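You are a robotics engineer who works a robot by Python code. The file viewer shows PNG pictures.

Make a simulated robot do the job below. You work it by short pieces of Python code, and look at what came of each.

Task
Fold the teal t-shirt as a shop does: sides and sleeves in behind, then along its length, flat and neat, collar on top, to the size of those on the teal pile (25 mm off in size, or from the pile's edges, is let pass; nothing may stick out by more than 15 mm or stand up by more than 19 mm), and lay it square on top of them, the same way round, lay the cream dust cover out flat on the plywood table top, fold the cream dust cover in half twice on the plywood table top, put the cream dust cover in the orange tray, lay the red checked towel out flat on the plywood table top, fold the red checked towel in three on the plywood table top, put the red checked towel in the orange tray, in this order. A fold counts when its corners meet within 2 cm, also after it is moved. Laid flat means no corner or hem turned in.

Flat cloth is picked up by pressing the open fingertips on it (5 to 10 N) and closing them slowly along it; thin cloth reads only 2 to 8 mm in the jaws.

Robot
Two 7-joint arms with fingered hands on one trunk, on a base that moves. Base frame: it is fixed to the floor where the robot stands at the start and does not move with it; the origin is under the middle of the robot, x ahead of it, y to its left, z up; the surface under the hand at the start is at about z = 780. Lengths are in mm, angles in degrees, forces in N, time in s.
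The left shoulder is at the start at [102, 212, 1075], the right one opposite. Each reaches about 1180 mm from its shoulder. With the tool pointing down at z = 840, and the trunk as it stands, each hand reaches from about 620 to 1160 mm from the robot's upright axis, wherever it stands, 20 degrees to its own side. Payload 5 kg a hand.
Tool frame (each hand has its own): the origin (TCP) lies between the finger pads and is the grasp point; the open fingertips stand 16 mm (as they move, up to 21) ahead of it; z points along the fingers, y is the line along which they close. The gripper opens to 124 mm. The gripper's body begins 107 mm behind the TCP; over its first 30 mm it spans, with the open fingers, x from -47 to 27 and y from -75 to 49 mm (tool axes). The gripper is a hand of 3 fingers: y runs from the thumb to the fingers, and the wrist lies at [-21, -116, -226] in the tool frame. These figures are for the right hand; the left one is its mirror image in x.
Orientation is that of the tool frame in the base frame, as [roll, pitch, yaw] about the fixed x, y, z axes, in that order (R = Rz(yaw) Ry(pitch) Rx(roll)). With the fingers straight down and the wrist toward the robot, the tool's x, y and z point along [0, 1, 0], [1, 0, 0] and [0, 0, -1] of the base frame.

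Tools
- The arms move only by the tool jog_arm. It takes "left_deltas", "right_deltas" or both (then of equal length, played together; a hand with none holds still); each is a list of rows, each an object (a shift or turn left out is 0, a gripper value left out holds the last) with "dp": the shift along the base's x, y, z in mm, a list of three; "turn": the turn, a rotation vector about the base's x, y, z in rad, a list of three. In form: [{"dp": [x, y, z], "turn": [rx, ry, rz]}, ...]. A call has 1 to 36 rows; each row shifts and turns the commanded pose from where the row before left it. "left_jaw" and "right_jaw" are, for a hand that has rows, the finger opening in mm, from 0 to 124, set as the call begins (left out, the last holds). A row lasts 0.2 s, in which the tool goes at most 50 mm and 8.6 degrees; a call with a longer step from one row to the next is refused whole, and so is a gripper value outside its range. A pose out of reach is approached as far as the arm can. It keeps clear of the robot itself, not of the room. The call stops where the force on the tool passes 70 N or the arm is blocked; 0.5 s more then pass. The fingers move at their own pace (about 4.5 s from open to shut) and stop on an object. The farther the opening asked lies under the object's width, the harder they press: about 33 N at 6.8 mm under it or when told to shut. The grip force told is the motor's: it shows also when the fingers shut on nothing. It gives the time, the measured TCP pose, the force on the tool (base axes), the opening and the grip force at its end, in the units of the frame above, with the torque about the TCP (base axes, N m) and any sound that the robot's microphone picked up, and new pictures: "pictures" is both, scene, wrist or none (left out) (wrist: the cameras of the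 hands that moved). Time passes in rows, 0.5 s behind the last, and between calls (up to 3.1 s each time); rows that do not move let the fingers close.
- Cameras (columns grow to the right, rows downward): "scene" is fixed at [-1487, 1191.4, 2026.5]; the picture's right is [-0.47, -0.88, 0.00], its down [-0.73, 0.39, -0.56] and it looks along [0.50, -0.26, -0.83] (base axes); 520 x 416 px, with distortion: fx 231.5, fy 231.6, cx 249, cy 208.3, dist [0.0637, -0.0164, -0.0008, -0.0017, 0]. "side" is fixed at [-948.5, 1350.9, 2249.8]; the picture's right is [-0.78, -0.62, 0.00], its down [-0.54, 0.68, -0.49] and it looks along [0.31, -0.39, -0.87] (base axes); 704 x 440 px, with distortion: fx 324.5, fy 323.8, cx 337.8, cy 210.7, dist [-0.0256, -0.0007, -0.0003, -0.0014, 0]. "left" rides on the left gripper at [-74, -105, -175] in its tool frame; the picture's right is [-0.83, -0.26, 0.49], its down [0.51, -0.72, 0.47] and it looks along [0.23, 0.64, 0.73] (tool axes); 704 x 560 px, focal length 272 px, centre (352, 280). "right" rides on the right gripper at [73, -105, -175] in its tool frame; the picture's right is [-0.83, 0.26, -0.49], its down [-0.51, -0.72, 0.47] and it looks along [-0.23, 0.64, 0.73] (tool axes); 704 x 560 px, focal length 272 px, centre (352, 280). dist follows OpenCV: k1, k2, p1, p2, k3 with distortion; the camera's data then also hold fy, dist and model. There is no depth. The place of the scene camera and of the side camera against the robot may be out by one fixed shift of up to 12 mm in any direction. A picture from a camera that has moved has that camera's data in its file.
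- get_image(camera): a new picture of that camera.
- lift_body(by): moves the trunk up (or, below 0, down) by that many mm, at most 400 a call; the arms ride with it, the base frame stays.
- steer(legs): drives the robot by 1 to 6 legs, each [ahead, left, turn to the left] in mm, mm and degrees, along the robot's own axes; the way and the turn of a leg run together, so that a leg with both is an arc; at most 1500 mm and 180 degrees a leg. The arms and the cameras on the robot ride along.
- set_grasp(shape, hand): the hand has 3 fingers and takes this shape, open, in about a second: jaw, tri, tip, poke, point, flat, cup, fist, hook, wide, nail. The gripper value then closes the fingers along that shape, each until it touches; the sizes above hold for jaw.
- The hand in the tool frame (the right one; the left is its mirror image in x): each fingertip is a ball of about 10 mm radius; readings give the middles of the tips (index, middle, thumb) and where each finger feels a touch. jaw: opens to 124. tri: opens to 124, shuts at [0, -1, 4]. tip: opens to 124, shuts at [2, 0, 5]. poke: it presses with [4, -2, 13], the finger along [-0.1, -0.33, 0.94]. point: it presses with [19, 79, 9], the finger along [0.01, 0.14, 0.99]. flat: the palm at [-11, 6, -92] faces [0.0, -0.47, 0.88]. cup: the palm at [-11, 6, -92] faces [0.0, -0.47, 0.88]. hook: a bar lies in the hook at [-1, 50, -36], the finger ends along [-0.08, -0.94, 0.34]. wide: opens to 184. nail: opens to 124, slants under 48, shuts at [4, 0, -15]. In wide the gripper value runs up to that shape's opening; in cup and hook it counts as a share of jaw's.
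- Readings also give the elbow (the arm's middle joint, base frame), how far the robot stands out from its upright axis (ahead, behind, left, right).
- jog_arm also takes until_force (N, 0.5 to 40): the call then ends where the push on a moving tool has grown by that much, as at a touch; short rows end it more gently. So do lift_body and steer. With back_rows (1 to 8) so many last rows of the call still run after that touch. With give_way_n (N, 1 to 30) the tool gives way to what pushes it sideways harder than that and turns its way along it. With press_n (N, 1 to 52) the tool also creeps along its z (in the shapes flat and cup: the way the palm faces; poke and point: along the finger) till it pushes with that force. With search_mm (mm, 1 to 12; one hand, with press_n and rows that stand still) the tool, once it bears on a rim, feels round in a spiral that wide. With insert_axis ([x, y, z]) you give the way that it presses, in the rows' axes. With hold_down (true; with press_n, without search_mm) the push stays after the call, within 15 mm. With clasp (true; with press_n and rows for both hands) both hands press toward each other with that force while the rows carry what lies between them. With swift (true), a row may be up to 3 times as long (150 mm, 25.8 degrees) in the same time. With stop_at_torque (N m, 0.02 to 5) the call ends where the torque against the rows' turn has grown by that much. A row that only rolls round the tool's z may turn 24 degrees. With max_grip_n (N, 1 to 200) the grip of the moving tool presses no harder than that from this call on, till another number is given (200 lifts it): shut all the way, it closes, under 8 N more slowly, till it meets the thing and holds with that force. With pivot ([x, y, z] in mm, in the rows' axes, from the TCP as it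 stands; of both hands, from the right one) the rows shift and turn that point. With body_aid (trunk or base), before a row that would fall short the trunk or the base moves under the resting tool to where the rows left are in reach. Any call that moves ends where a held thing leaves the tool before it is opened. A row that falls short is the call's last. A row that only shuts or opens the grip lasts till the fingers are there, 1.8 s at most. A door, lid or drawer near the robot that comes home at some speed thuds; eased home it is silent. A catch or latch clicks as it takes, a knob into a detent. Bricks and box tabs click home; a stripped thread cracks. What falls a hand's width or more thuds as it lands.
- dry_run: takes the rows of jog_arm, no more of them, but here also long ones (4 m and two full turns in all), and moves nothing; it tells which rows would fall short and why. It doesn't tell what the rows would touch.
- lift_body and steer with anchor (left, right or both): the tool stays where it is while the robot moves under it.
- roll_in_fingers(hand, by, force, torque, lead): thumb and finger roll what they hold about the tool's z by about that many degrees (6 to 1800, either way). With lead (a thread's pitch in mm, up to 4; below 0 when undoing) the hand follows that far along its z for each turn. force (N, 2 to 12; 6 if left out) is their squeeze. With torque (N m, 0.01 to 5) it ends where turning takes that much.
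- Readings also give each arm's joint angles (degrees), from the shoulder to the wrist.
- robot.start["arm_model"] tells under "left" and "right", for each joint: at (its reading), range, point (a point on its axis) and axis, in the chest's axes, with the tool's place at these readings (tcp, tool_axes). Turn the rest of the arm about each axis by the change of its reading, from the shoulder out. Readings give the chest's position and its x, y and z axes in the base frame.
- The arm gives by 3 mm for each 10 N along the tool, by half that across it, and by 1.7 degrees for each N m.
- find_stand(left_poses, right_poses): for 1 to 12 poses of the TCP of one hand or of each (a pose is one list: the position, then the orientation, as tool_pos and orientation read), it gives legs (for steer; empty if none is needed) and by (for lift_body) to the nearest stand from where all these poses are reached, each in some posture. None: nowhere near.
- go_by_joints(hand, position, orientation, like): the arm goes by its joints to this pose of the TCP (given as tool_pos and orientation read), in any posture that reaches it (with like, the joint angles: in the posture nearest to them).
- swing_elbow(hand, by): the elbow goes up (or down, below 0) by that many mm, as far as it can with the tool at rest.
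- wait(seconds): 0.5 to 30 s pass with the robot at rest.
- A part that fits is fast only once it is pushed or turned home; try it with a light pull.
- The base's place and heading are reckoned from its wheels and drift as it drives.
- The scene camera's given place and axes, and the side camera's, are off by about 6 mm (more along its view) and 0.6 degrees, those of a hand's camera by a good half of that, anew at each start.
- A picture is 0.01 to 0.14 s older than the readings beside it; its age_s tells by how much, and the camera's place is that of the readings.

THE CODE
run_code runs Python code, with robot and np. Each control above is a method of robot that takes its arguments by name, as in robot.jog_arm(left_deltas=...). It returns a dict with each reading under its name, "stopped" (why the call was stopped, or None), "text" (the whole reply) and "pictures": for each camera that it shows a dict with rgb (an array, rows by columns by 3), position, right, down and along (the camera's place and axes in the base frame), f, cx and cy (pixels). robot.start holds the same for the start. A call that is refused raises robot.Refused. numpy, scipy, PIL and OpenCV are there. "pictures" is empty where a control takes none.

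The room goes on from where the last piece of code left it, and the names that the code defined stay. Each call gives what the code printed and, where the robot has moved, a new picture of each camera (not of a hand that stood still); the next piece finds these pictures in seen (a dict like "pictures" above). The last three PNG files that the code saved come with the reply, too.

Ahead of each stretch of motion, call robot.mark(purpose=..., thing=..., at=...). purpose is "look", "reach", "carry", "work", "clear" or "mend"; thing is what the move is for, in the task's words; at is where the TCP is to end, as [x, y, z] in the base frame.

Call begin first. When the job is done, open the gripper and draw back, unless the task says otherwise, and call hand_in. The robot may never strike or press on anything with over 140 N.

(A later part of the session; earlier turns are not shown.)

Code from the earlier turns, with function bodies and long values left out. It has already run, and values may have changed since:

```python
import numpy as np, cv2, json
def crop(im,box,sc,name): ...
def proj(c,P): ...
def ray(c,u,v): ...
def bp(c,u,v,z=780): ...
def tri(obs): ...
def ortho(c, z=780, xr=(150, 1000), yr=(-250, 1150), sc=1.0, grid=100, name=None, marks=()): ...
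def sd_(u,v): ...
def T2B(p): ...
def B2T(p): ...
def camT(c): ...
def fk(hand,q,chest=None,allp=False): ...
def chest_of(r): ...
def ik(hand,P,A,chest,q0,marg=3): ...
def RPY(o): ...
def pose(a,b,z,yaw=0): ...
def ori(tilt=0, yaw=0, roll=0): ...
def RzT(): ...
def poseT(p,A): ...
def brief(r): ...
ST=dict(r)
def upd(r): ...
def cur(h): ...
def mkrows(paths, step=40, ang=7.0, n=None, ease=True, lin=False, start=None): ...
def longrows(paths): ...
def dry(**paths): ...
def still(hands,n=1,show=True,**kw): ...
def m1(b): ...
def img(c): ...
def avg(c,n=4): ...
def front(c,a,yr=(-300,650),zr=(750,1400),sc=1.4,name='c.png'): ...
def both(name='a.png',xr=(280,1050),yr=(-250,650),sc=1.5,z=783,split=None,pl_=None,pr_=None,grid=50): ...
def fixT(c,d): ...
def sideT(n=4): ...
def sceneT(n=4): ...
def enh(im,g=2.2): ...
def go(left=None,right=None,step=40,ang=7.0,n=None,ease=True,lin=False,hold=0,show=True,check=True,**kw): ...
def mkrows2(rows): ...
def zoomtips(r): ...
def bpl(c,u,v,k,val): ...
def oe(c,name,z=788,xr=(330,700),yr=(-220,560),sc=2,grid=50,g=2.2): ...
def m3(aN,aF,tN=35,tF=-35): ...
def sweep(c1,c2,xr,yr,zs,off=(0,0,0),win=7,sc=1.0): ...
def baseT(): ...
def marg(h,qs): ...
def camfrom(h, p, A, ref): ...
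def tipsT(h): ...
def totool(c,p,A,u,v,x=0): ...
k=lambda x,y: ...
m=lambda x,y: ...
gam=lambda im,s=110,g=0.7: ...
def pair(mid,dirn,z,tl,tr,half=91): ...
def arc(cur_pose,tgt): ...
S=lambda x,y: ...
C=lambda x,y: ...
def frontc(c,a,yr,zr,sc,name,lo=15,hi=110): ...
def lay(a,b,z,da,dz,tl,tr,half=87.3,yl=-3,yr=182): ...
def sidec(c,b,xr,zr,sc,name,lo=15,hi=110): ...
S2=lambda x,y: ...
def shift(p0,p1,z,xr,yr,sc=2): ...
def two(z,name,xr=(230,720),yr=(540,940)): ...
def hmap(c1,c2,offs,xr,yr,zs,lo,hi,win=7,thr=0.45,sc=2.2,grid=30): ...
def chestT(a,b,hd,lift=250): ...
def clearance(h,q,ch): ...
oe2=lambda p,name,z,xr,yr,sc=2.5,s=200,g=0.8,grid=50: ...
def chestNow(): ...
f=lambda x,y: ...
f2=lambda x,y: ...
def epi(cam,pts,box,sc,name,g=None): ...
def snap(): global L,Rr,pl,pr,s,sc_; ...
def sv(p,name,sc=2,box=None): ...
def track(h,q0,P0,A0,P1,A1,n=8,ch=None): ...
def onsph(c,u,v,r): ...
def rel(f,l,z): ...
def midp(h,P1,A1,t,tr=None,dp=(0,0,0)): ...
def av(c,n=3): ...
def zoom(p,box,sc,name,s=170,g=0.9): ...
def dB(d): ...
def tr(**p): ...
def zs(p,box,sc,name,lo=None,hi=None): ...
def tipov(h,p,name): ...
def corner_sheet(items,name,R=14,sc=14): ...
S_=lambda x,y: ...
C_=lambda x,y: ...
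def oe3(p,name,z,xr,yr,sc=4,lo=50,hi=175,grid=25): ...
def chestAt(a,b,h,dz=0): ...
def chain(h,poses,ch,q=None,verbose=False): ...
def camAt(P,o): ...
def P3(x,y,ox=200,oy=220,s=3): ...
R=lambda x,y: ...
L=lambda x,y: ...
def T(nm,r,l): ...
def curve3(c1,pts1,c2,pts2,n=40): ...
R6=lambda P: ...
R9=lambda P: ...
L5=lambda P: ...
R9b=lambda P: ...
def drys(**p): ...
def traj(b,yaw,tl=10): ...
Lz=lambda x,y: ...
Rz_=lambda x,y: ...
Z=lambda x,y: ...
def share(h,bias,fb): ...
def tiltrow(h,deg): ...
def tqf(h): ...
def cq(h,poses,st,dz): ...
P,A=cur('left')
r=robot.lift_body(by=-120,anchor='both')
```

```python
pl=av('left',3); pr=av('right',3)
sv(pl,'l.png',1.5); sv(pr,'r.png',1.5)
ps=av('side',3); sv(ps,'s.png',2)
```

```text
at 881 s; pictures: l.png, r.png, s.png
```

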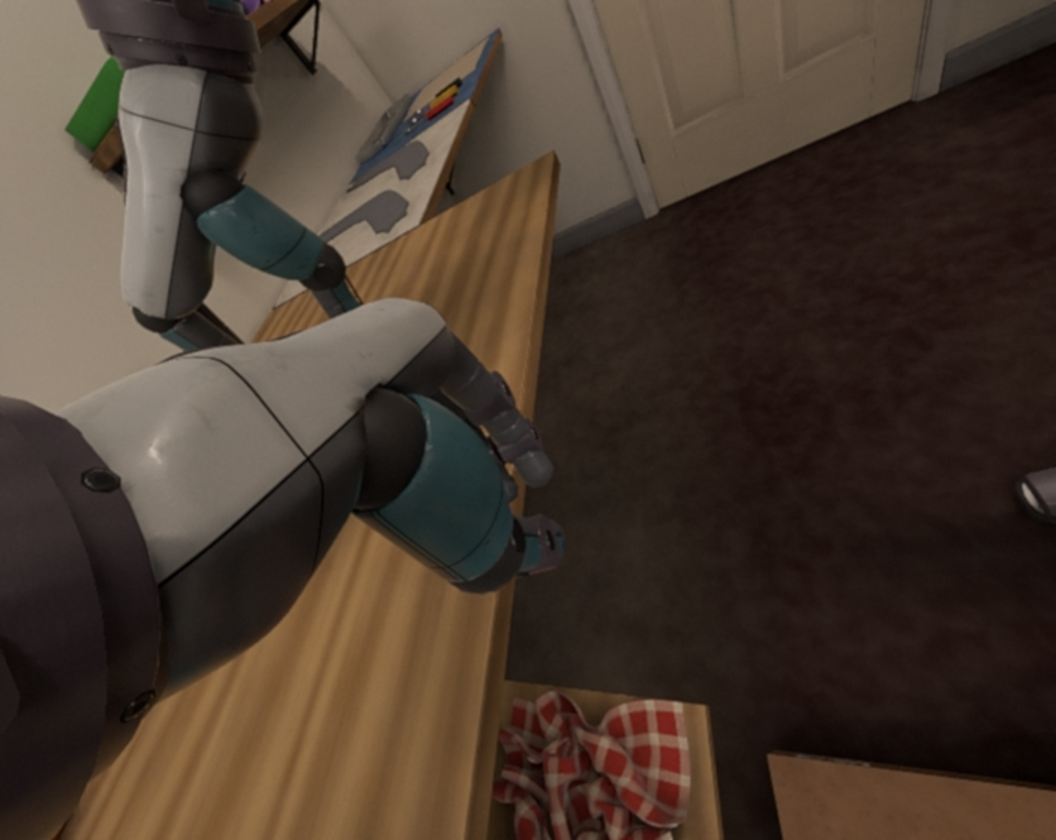

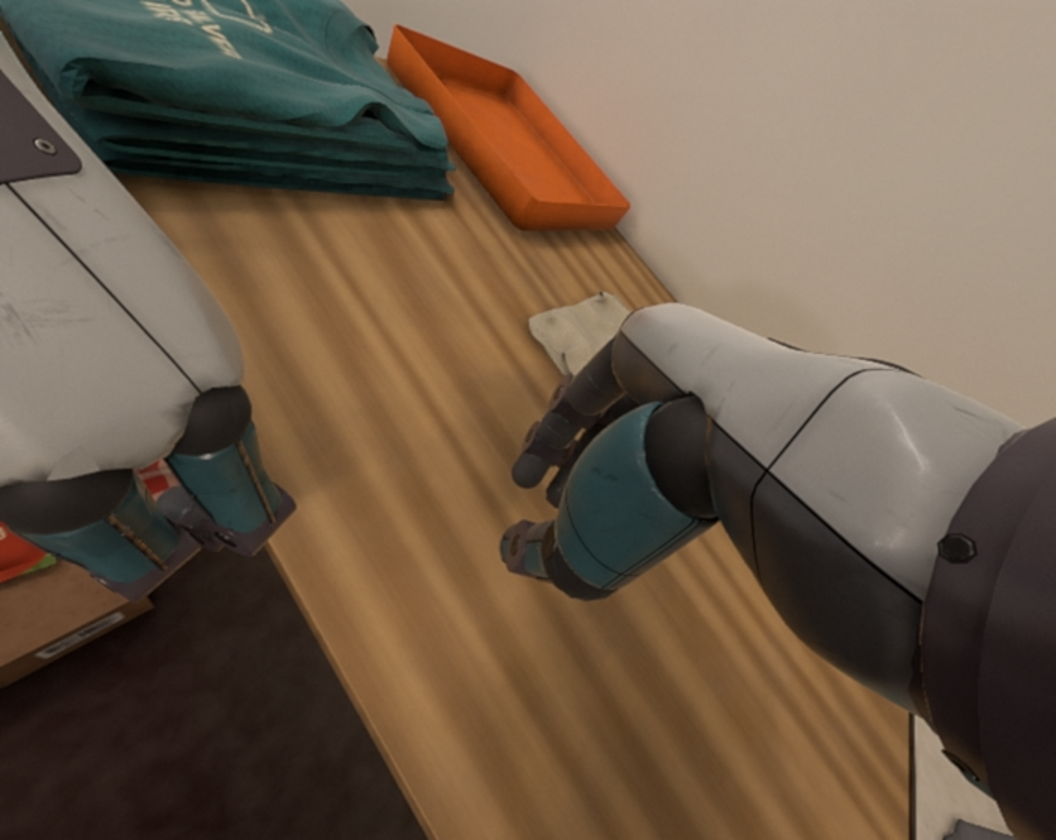

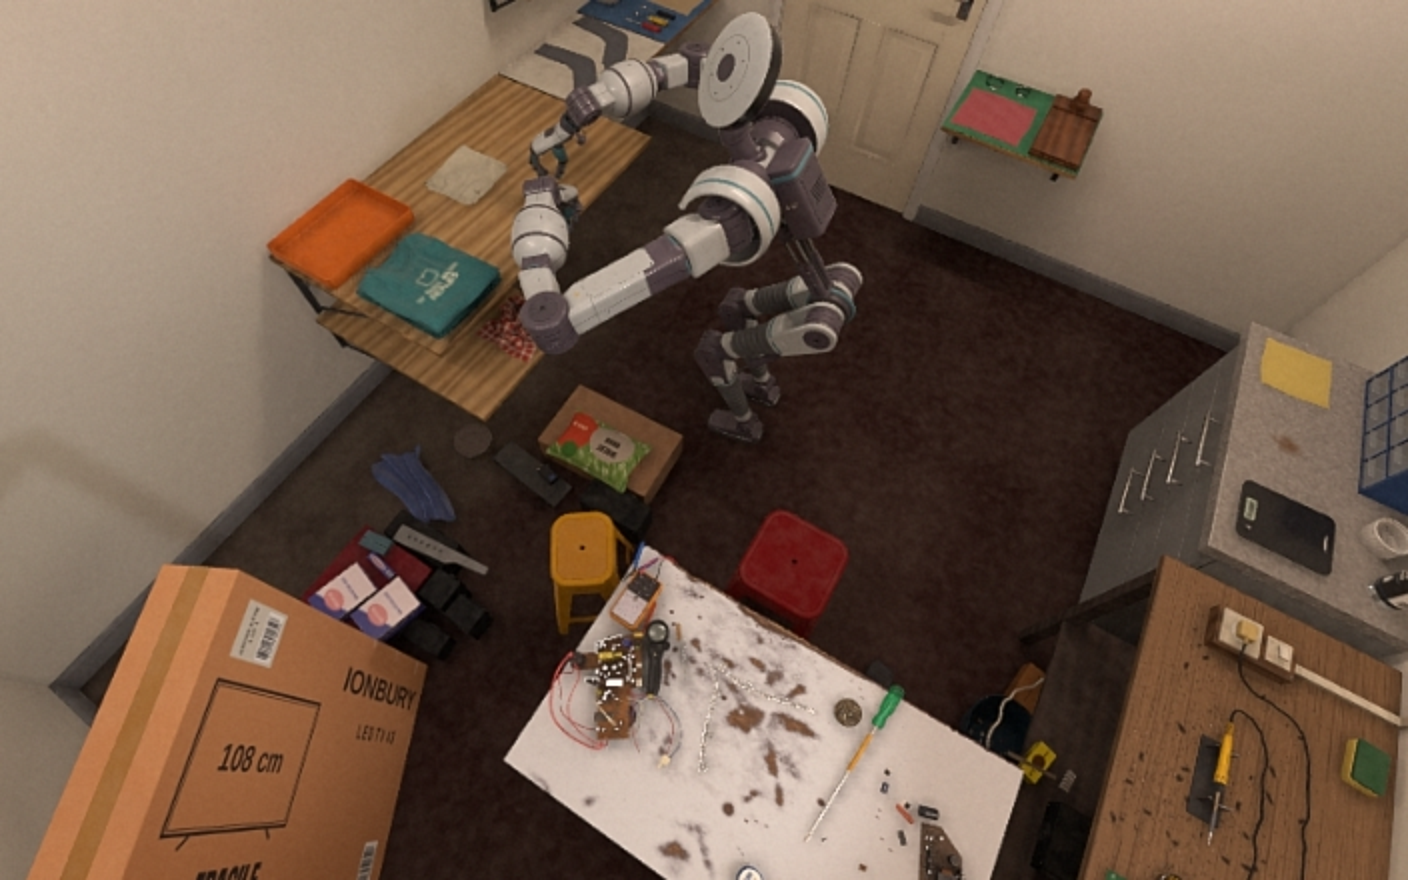

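```python
WL=[(np.array([480,370,880.]),ori(8,-40)),(np.array([660,358,880.]),ori(10,-15))]
WR=[(np.array([540,218,885.]),ori(6,28)),(np.array([660,218,880.]),ori(10,25))]
print(drys(left=WL,right=WR))
print(cq('left',WL+[([680,355,800],ori(10,-15)),([325,355,800],ori(10,-15))],baseT(),60))
print(cq('right',WR+[([680,220,800],ori(10,25)),([325,220,800],ori(10,25))],baseT(),60))
```

```text
every row is in reach
[([105, 48, -77, 96, 78, -45, 0], 0.0), ([108, 30, -77, 69, 59, -45, 24], 0.0), ([104, 25, -78, 60, 59, -39, 20], 0.0), ([87, 57, -75, 124, 28, -56, 56], 0.0)]
[([106, 34, -78, 93, 49, -59, 43], 0.0), ([108, 26, -77, 72, 50, -49, 34], 0.0), ([104, 23, -78, 63, 49, -42, 32], 0.0), ([90, 41, -79, 124, 20, -72, 66], 0.0)]
at 881 s; pictures: scene, side
```

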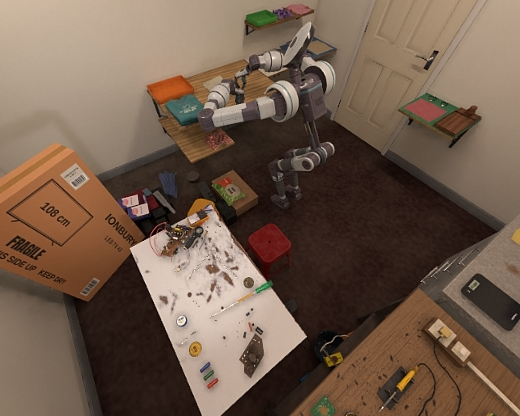

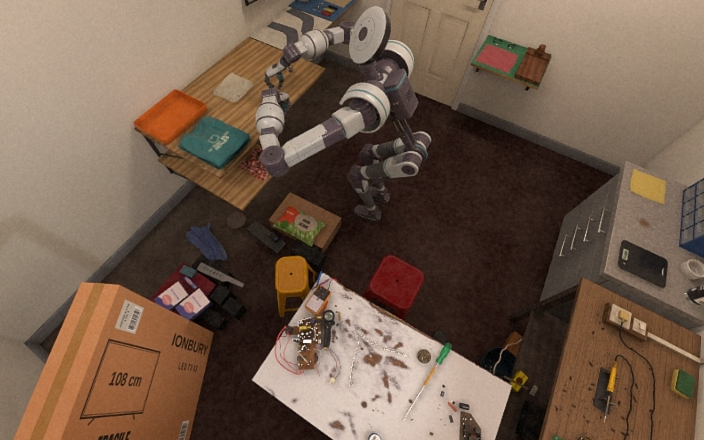

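```python
robot.mark(purpose='reach',thing='cream dust cover',at=list(map(float,T2B(np.array([680,220,800.])))))
go(left=WL,right=WR,left_jaw=14,right_jaw=14)
pl=av('left',3); pr=av('right',3)
sv(pl,'l.png',1.5); 
oe3(pl,'ol.png',788,(580,880),(140,440),sc=3,lo=40,hi=190)
oe3(pr,'or.png',788,(580,880),(140,440),sc=3,lo=40,hi=190)
```

```text
stopped: None | t 884.0
left T [659.8 358.2 879.8] ori [170.2, 0.1, 81.1] F [0.4, 0.7, 0.4] open 13.8 grip 0.1 q [112.3, 30.5, -77.1, 70.8, 61.8, -49.2, 23.3] elb [ 128.  628. 1063.]
right T [660.1 218.2 879.4] ori [169.9, 0.0, 121.3] F [0.5, 0.2, -0.4] open 14.1 grip 0.1 q [110.8, 26.8, -75.4, 73.9, 53.0, -53.5, 33.1] elb [ 227. -188. 1050.]
at 884 s; pictures: scene, right, left, side, l.png, ol.png, or.png
```

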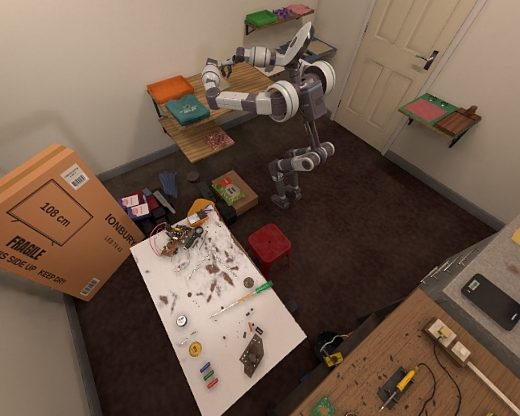

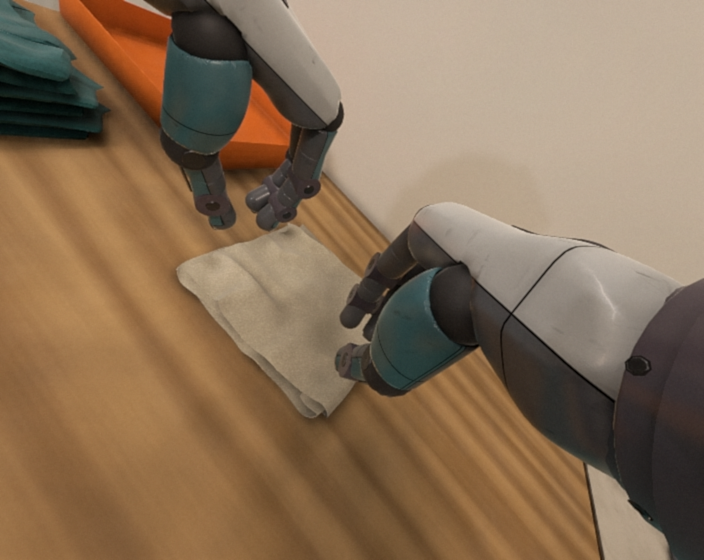

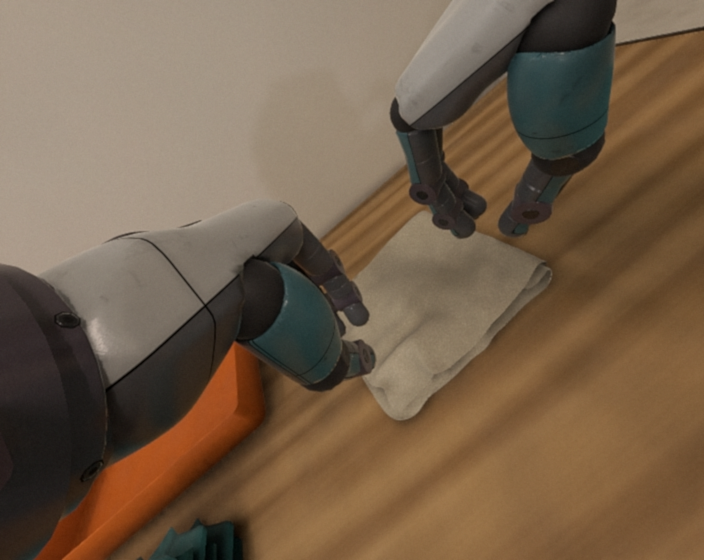

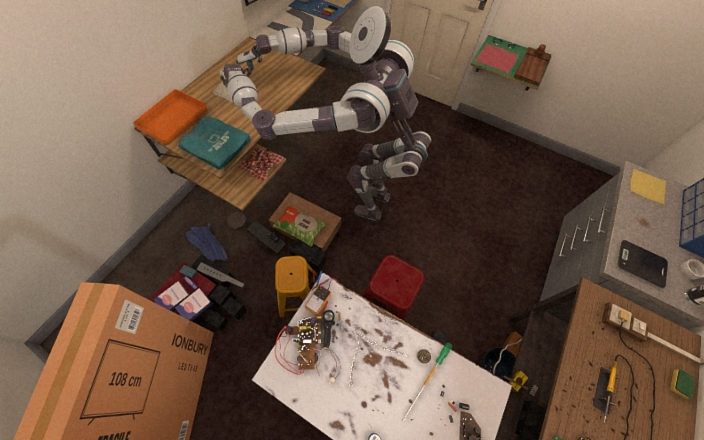

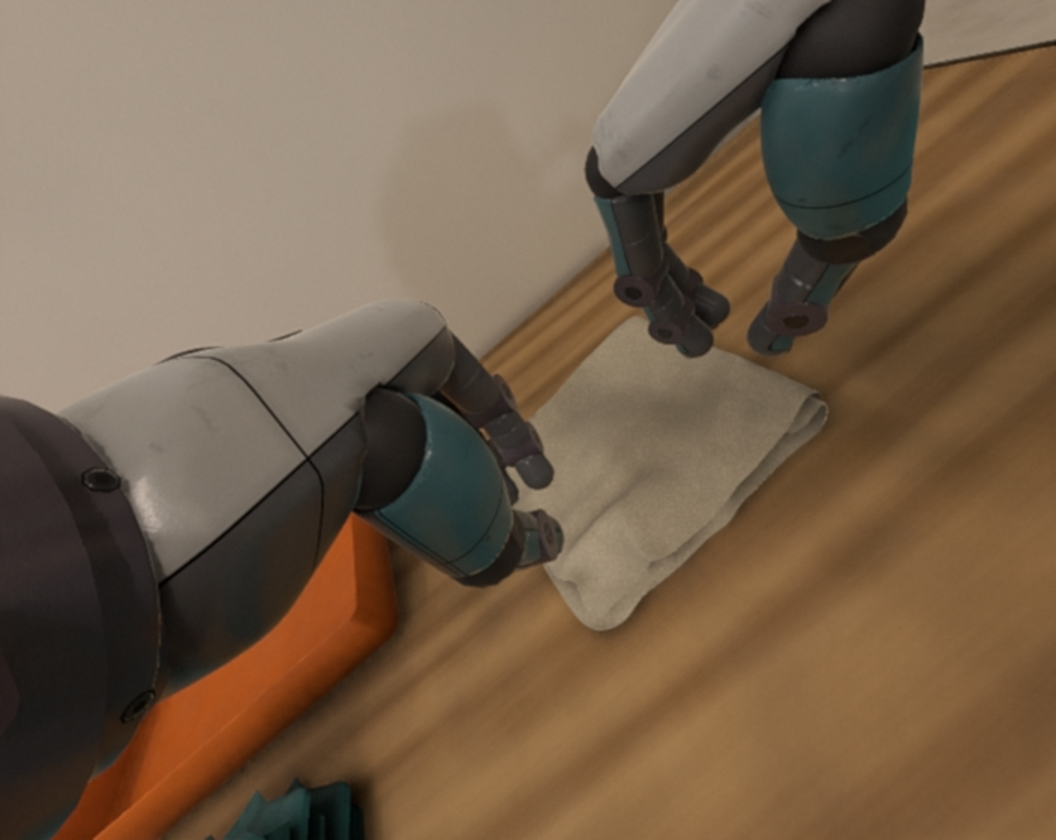

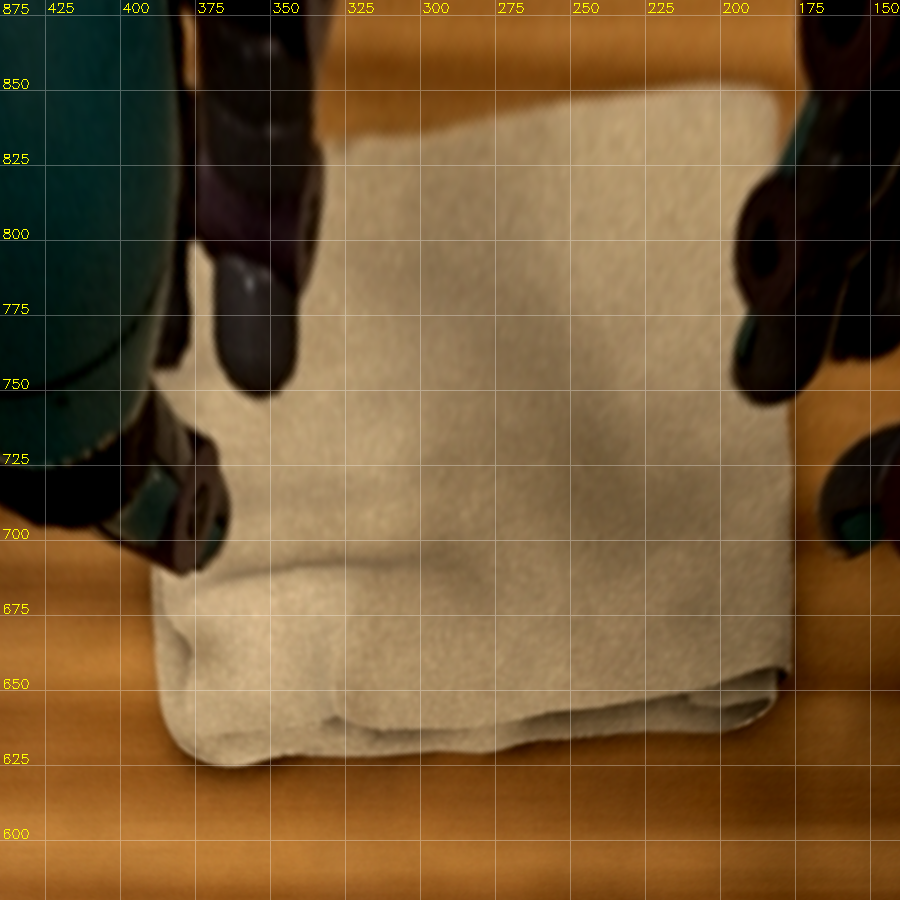

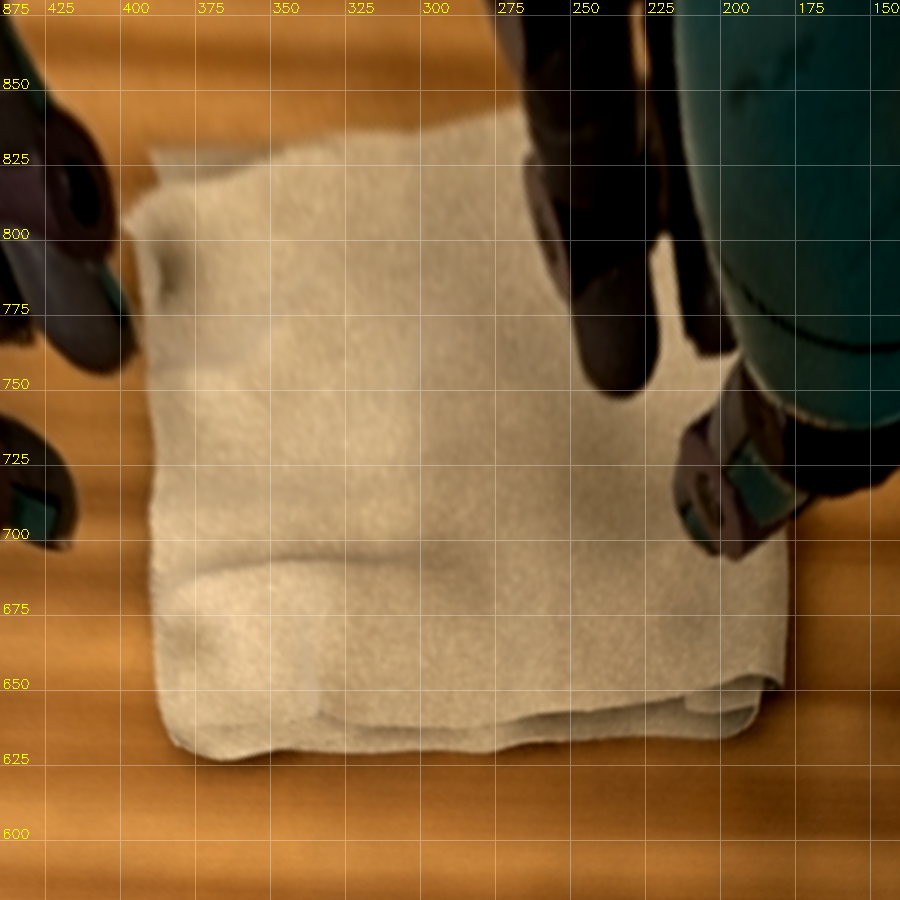

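```python
for t in (2,):
    print(cq('left',[([712,355,800],ori(t,-15)),([500,355,800],ori(t,-15)),([340,355,800],ori(t,-15))],baseT(),60))
    print(cq('right',[([712,220,800],ori(t,25)),([500,220,800],ori(t,25)),([340,220,800],ori(t,25))],baseT(),60))
print([j['range'] for j in robot.start['arm_model']['right']['joints']] if 'joints' in robot.start['arm_model']['right'] else robot.start['arm_model']['right'].keys())
print(drys(left=[(np.array([712,355,815.]),ori(2,-15)),(np.array([340,355,801.]),ori(2,-15))],right=[(np.array([712,220,815.]),ori(2,25)),(np.array([340,220,801.]),ori(2,25))]))
```

```text
[([108, 15, -77, 41, 71, -45, 5], 0.0), ([101, 41, -80, 94, 50, -54, 39], 0.0), ([96, 54, -80, 119, 40, -60, 52], 0.0)]
[([107, 14, -76, 46, 62, -47, 16], 0.0), ([100, 33, -79, 95, 42, -61, 48], 0.0), ([95, 39, -80, 118, 33, -73, 63], 0.0)]
dict_keys(['at', 'range', 'point', 'axis', 'slides', 'tcp', 'tool_axes'])
every row is in reach
at 884 s; pictures: scene, side
```

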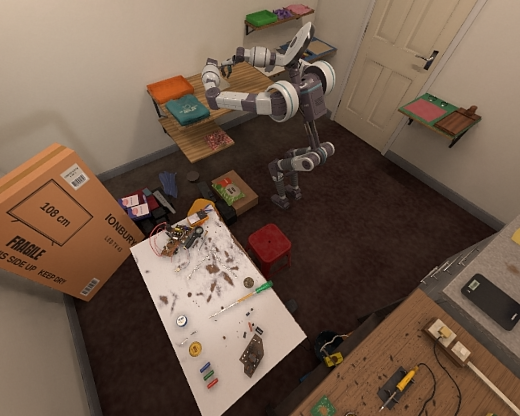

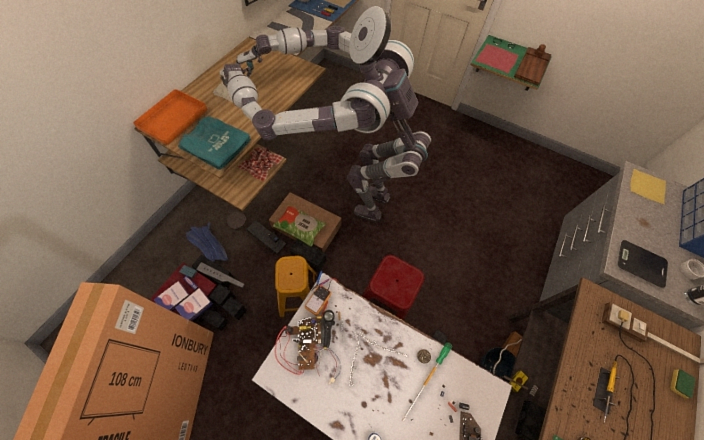

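```python
robot.mark(purpose='reach',thing='cream dust cover',at=list(map(float,T2B(np.array([712,222,800.])))))
go(left=[(np.array([705,356,830.]),ori(3,-15)),(np.array([714,355,802.]),ori(2,-15))],right=[(np.array([705,221,830.]),ori(3,25)),(np.array([714,221,803.]),ori(2,25))],step=25,left_jaw=14,right_jaw=14)
bL=tqf('left'); bR=tqf('right'); print(bL,bR)
still(['left','right'],6,press_n=5,left_jaw=14,right_jaw=14)
print(tipsT('left'),tipsT('right'))
```

```text
stopped: None | t 885.6
left T [714.  354.6 801.2] ori [177.8, 0.0, 81.2] F [0.7, 0.7, 0.4] open 13.8 grip 0.0 q [111.6, 17.4, -77.8, 44.9, 71.4, -48.9, 7.1] elb [ 174.  528. 1047.]
right T [713.6 220.6 803.6] ori [178.0, 0.0, 121.3] F [0.5, -0.2, 0.2] open 14.1 grip 0.1 q [110.0, 15.8, -74.7, 49.6, 62.1, -52.2, 16.8] elb [ 242.  -97. 1035.]
(array([-0.07,  0.12, -0.1 ]), array([0.7, 0.7, 0.4])) (array([-0.01,  0.08,  0.05]), array([ 0.5, -0.2,  0.2]))
stopped: None | t 887.0
left T [713.2 353.9 798.3] ori [177.8, -0.1, 81.2] F [-0.2, 0.5, 3.9] open 14.1 grip 0.2 q [111.3, 17.2, -77.7, 44.6, 71.3, -48.7, 6.9] elb [ 174.  527. 1045.]
right T [713.1 221.1 797. ] ori [177.9, 0.0, 121.3] F [0.5, 0.0, 4.1] open 14.1 grip 0.1 q [109.5, 15.5, -74.6, 49.0, 61.8, -51.7, 16.7] elb [ 241.  -95. 1031.]
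[[727.3 340.3 793.7]
 [733.2 364.  794.1]
 [696.3 358.1 794. ]] [[724.3 236.2 792.6]
 [734.6 214.1 792.3]
 [697.9 213.7 793.2]]
at 887 s; pictures: scene, right, left, side
```

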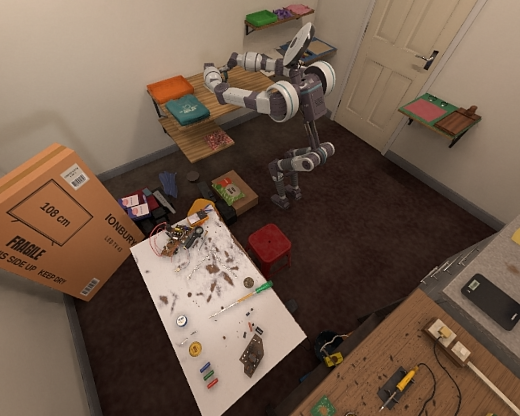

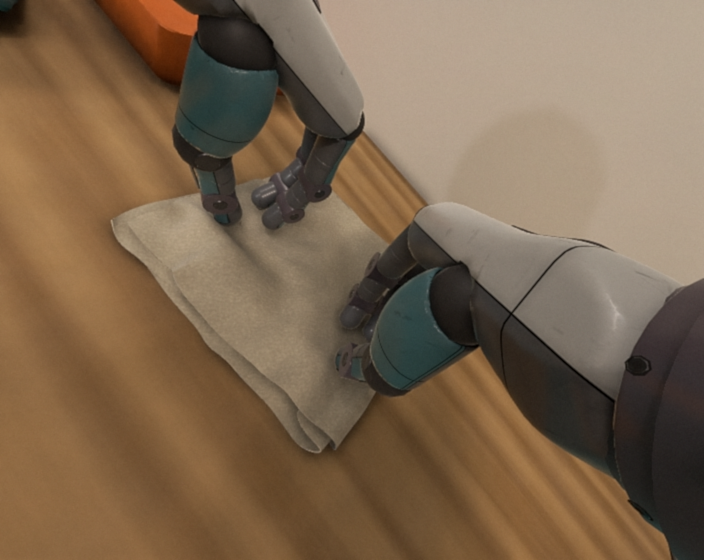

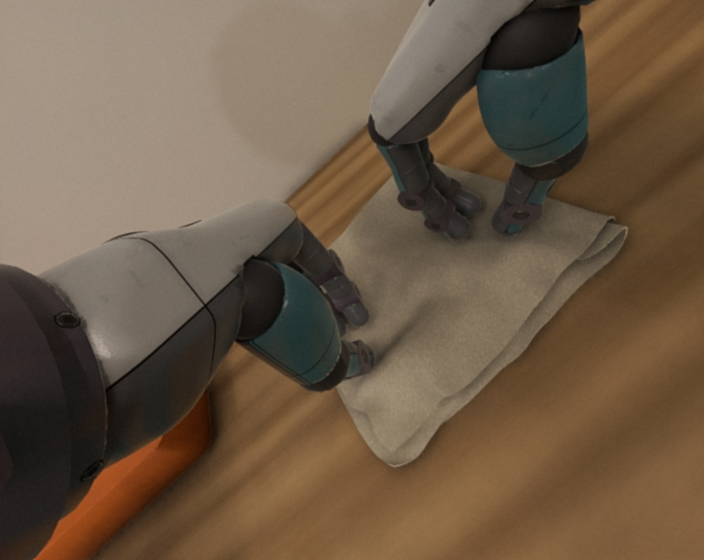

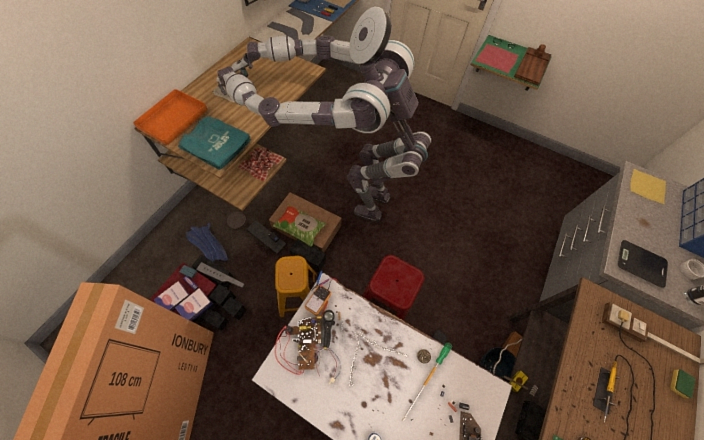

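```python
robot.mark(purpose='carry',thing='cream dust cover',at=list(map(float,T2B(np.array([340,221,798.])))))
rows=[{'dp':dB([-x,0,0])} for x in (2,4,6,7,7,7,7,6,4)]
r=upd(robot.jog_arm(left_deltas=rows,right_deltas=rows,press_n=5,left_jaw=14,right_jaw=14)); brief(r)
pl=av('left',2); pr=av('right',2)
oe3(pl,'ol.png',788,(530,830),(140,440),sc=3,lo=40,hi=190)
oe3(pr,'or.png',788,(530,830),(140,440),sc=3,lo=40,hi=190)
```

```text
stopped: None | t 889.3
left T [664.1 355.1 797.4] ori [177.6, -0.2, 81.3] F [1.8, 0.9, 5.4] open 14.4 grip 0.0 q [109.7, 25.2, -78.6, 61.1, 65.0, -50.6, 17.8] elb [ 146.  589. 1036.]
right T [663.9 221.8 798.2] ori [177.9, 0.2, 121.3] F [1.8, 0.5, 6.0] open 13.8 grip 0.0 q [107.6, 21.5, -75.0, 63.8, 56.4, -55.2, 26.3] elb [ 231. -145. 1019.]
at 890 s; pictures: scene, right, left, side, ol.png, or.png
```

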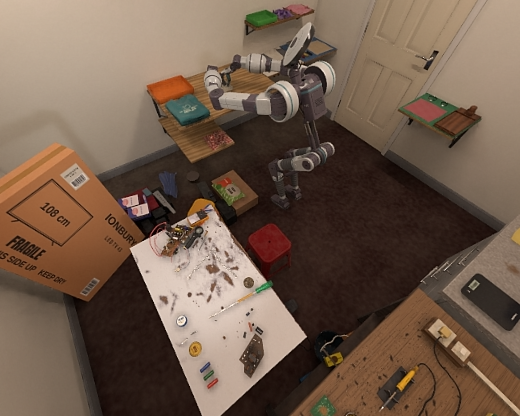

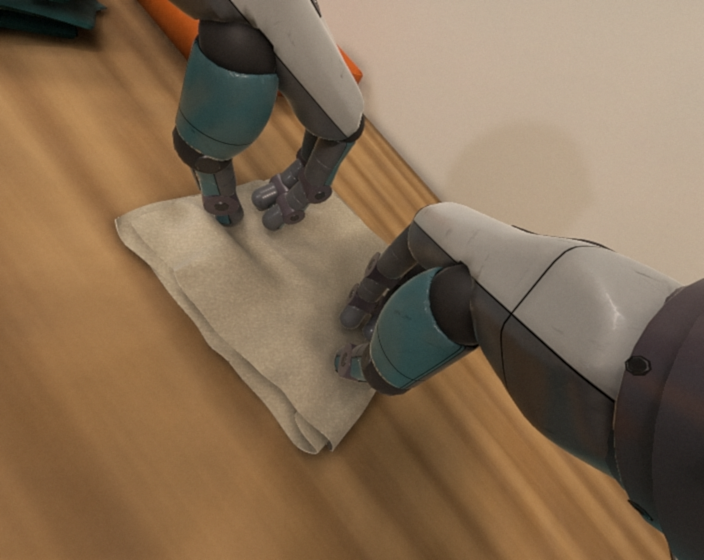

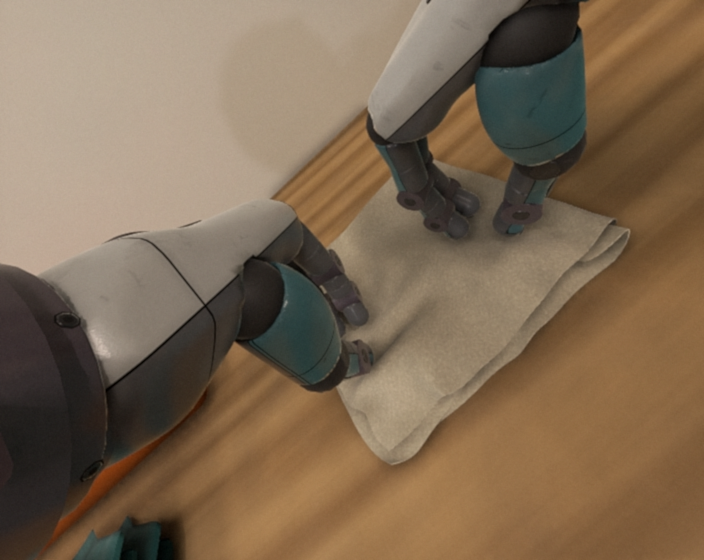

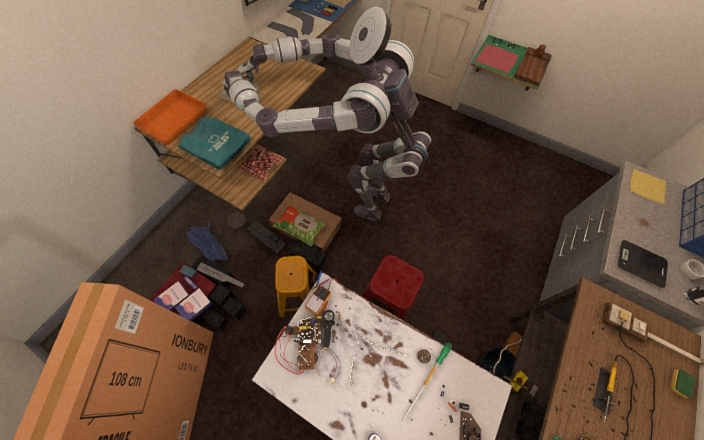

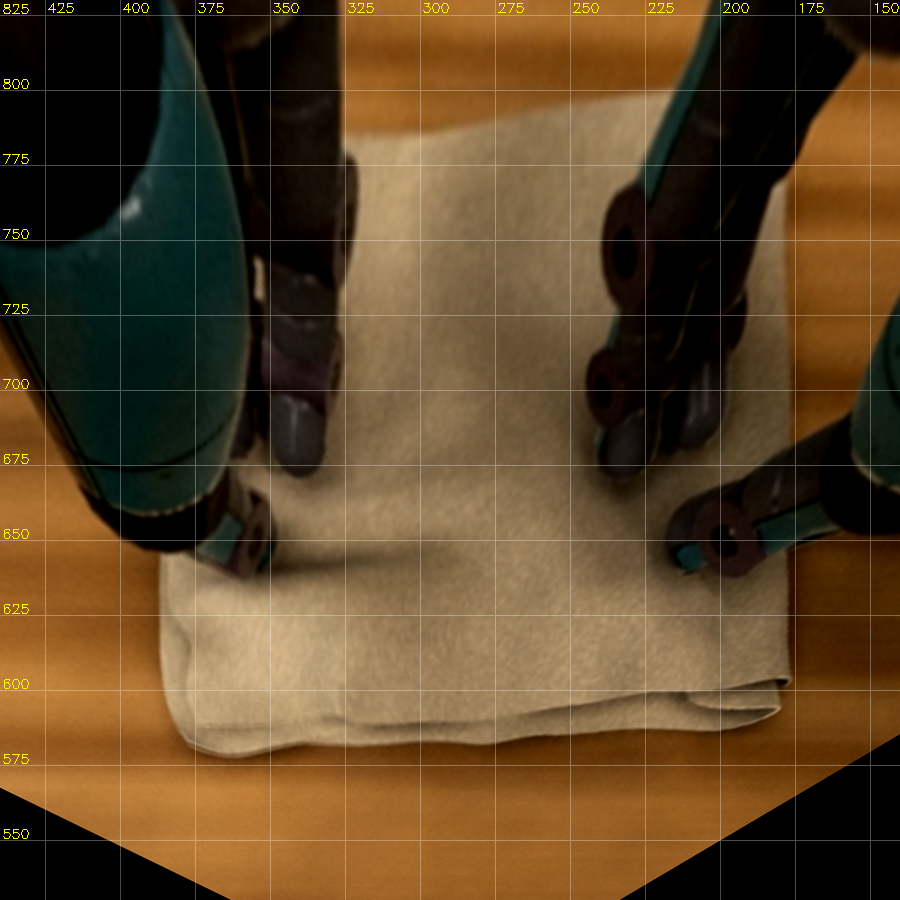

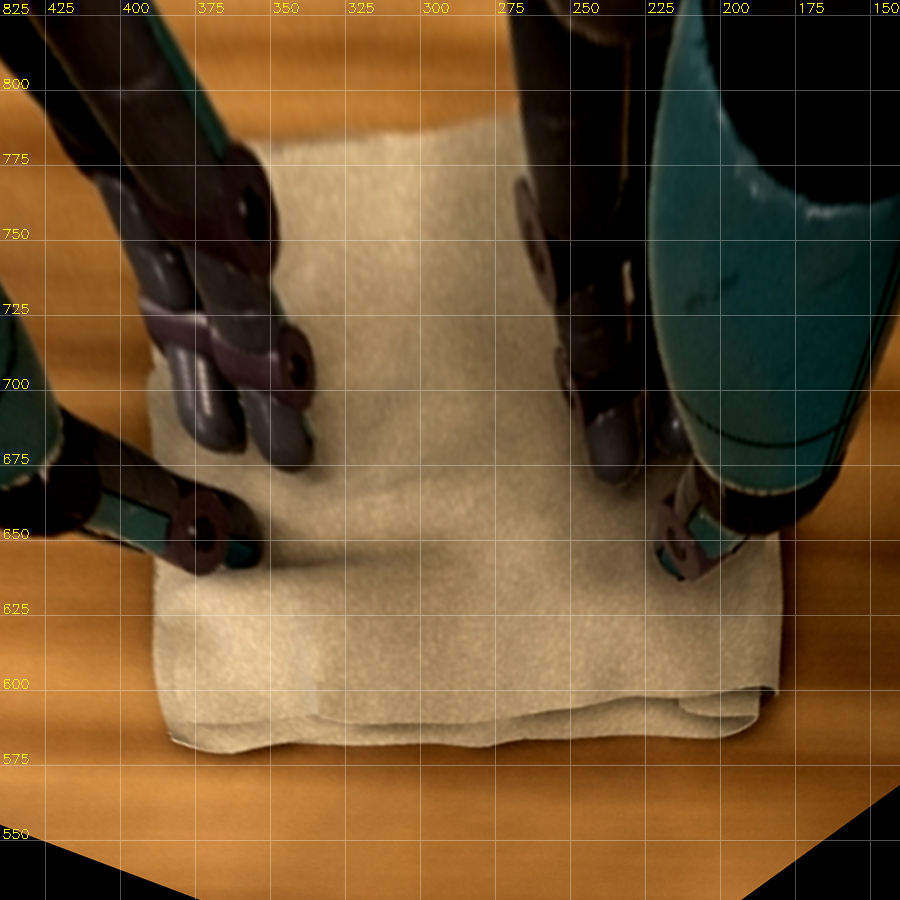

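```python
xs=[3,6,9]+[11]*20+[9,6,3]
print(sum(xs))
rows=[{'dp':dB([-x,0,0])} for x in xs]
r=upd(robot.jog_arm(left_deltas=rows,right_deltas=rows,press_n=5,left_jaw=14,right_jaw=14)); brief(r)
pl=av('left',2); pr=av('right',2)
oe3(pl,'ol.png',784,(270,570),(140,440),sc=3,lo=20,hi=190)
oe3(pr,'or.png',784,(270,570),(140,440),sc=3,lo=20,hi=190)
```

```text
256
stopped: None | t 895.4
left T [408.7 354.4 798.7] ori [177.8, -0.1, 81.4] F [2.0, 0.7, 5.8] open 14.1 grip 0.0 q [100.3, 49.3, -75.4, 111.5, 48.3, -62.6, 44.9] elb [   6.  742. 1011.]
right T [409.  221.1 798.9] ori [178.0, 0.1, 121.2] F [2.1, 0.3, 5.8] open 13.5 grip 0.0 q [97.7, 36.7, -73.0, 111.3, 40.2, -73.8, 53.7] elb [ 170. -268.  970.]
at 895 s; pictures: scene, right, left, side, ol.png, or.png
```

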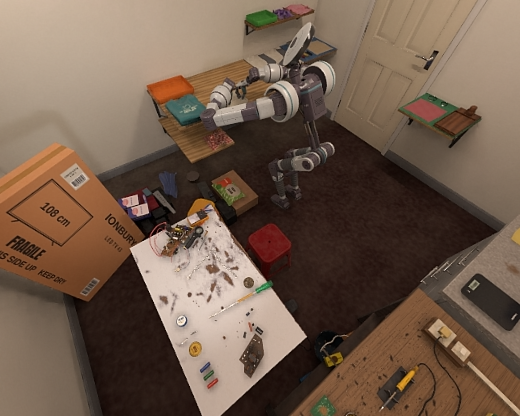

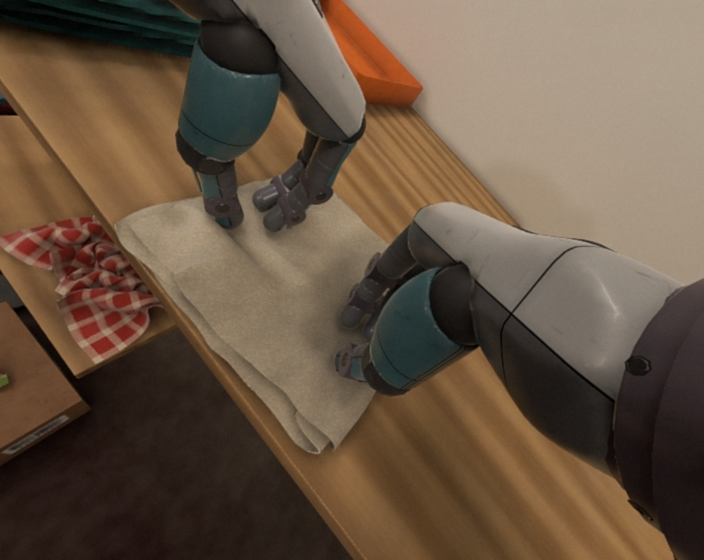

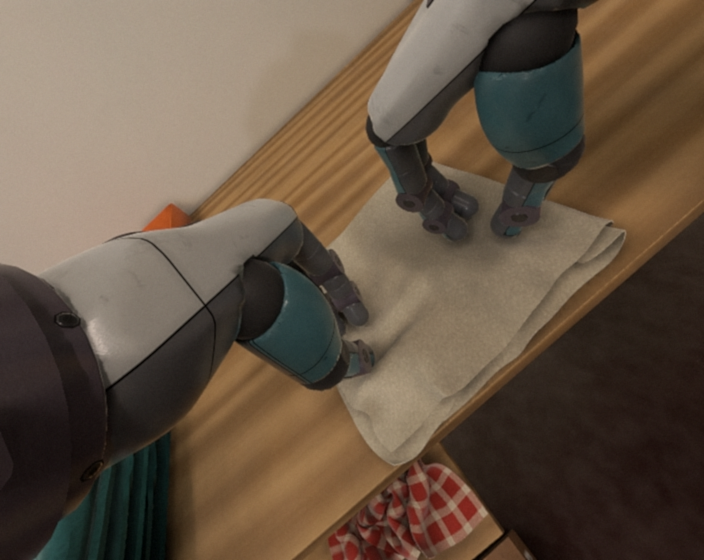

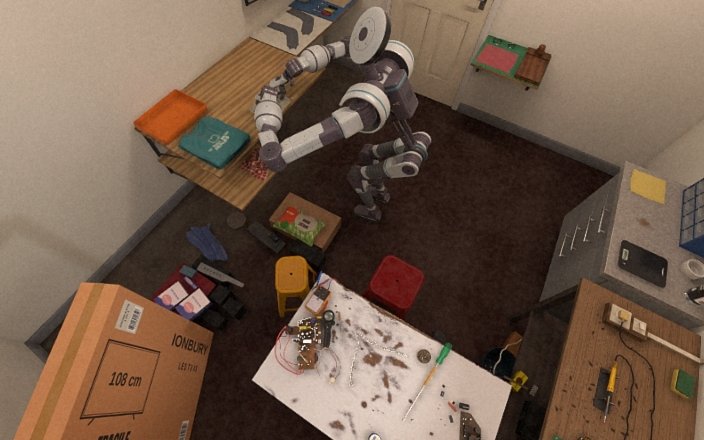

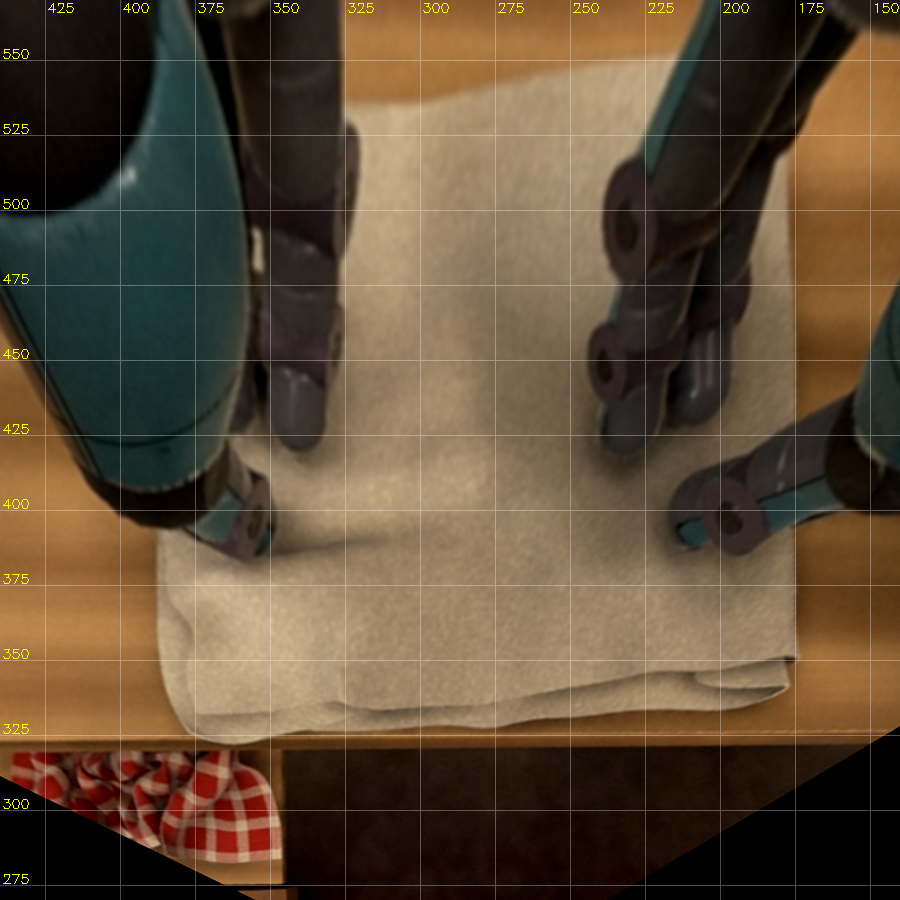

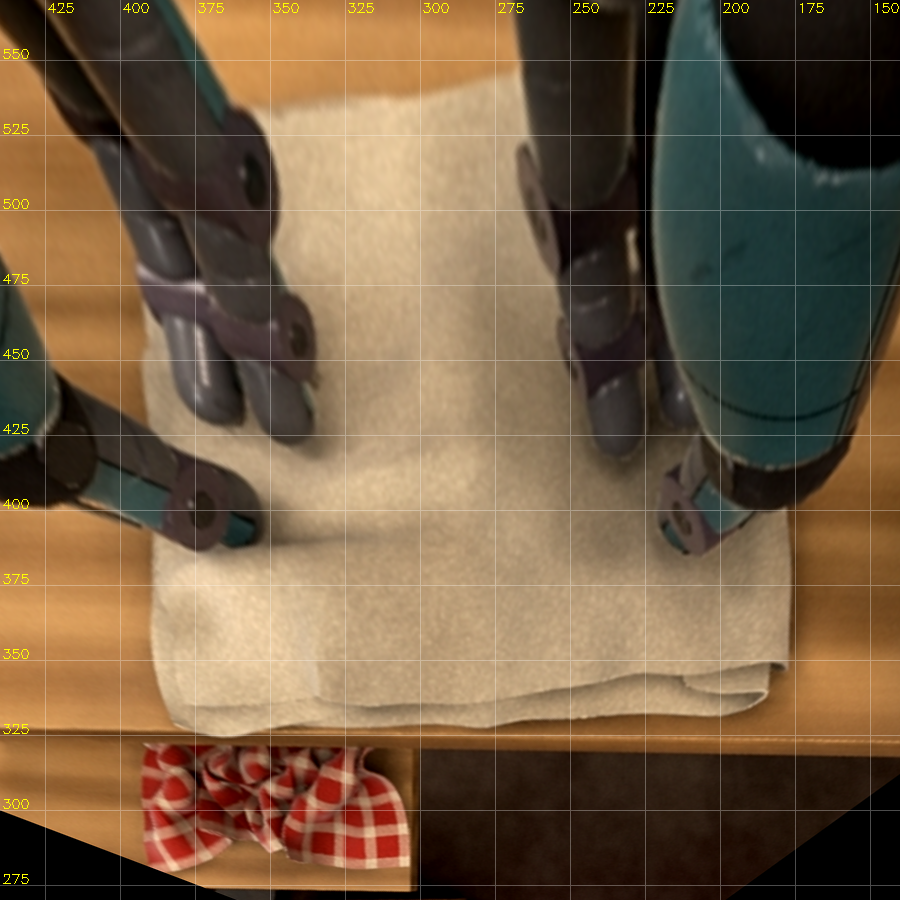

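```python
print(robot.start['arm_model']['right']['range'])
xs=np.array([2,4,6,7,7,7,7,7,6,4,2.]); 
rl=[{'dp':dB([-x*58/xs.sum(),0,0])} for x in xs]; rr=[{'dp':dB([-x*64/xs.sum(),0,0])} for x in xs]
t=robot.dry_run(left_deltas=rl,right_deltas=rr)['text']; print(t[:200])
if t.startswith('every row'):
    r=upd(robot.jog_arm(left_deltas=rl,right_deltas=rr,press_n=5,left_jaw=14,right_jaw=14)); brief(r)
    pl=av('left',2); pr=av('right',2)
    sv(pl,'l.png',1.5); sv(pr,'r.png',1.5)
```

```text
[[-66.0, 170.0], [-23.0, 147.0], [-147.0, 147.0], [2.0, 144.0], [-164.0, 164.0], [-115.0, 115.0], [-172.0, 172.0]]
every row is in reach
left fingertips at the last pose, as now bent (base frame): [[325.0, 379.0, 791.0], [329.0, 404.0, 792.0], [292.0, 393.0, 791.0]]
right fingertips at the last pose, as now bent (
stopped: None | t 898.0
left T [350.6 354.1 798.1] ori [177.8, -0.2, 81.4] F [1.6, 0.4, 5.4] open 15.6 grip 0.0 q [97.7, 53.5, -74.6, 120.3, 45.4, -64.9, 49.0] elb [ -26.  764. 1009.]
right T [344.9 221.8 798.6] ori [178.0, 0.1, 121.2] F [1.8, -0.1, 5.7] open 14.1 grip 0.1 q [95.1, 38.1, -72.8, 120.2, 37.0, -78.9, 58.7] elb [ 157. -279.  957.]
at 899 s; pictures: scene, right, left, side, l.png, r.png
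```

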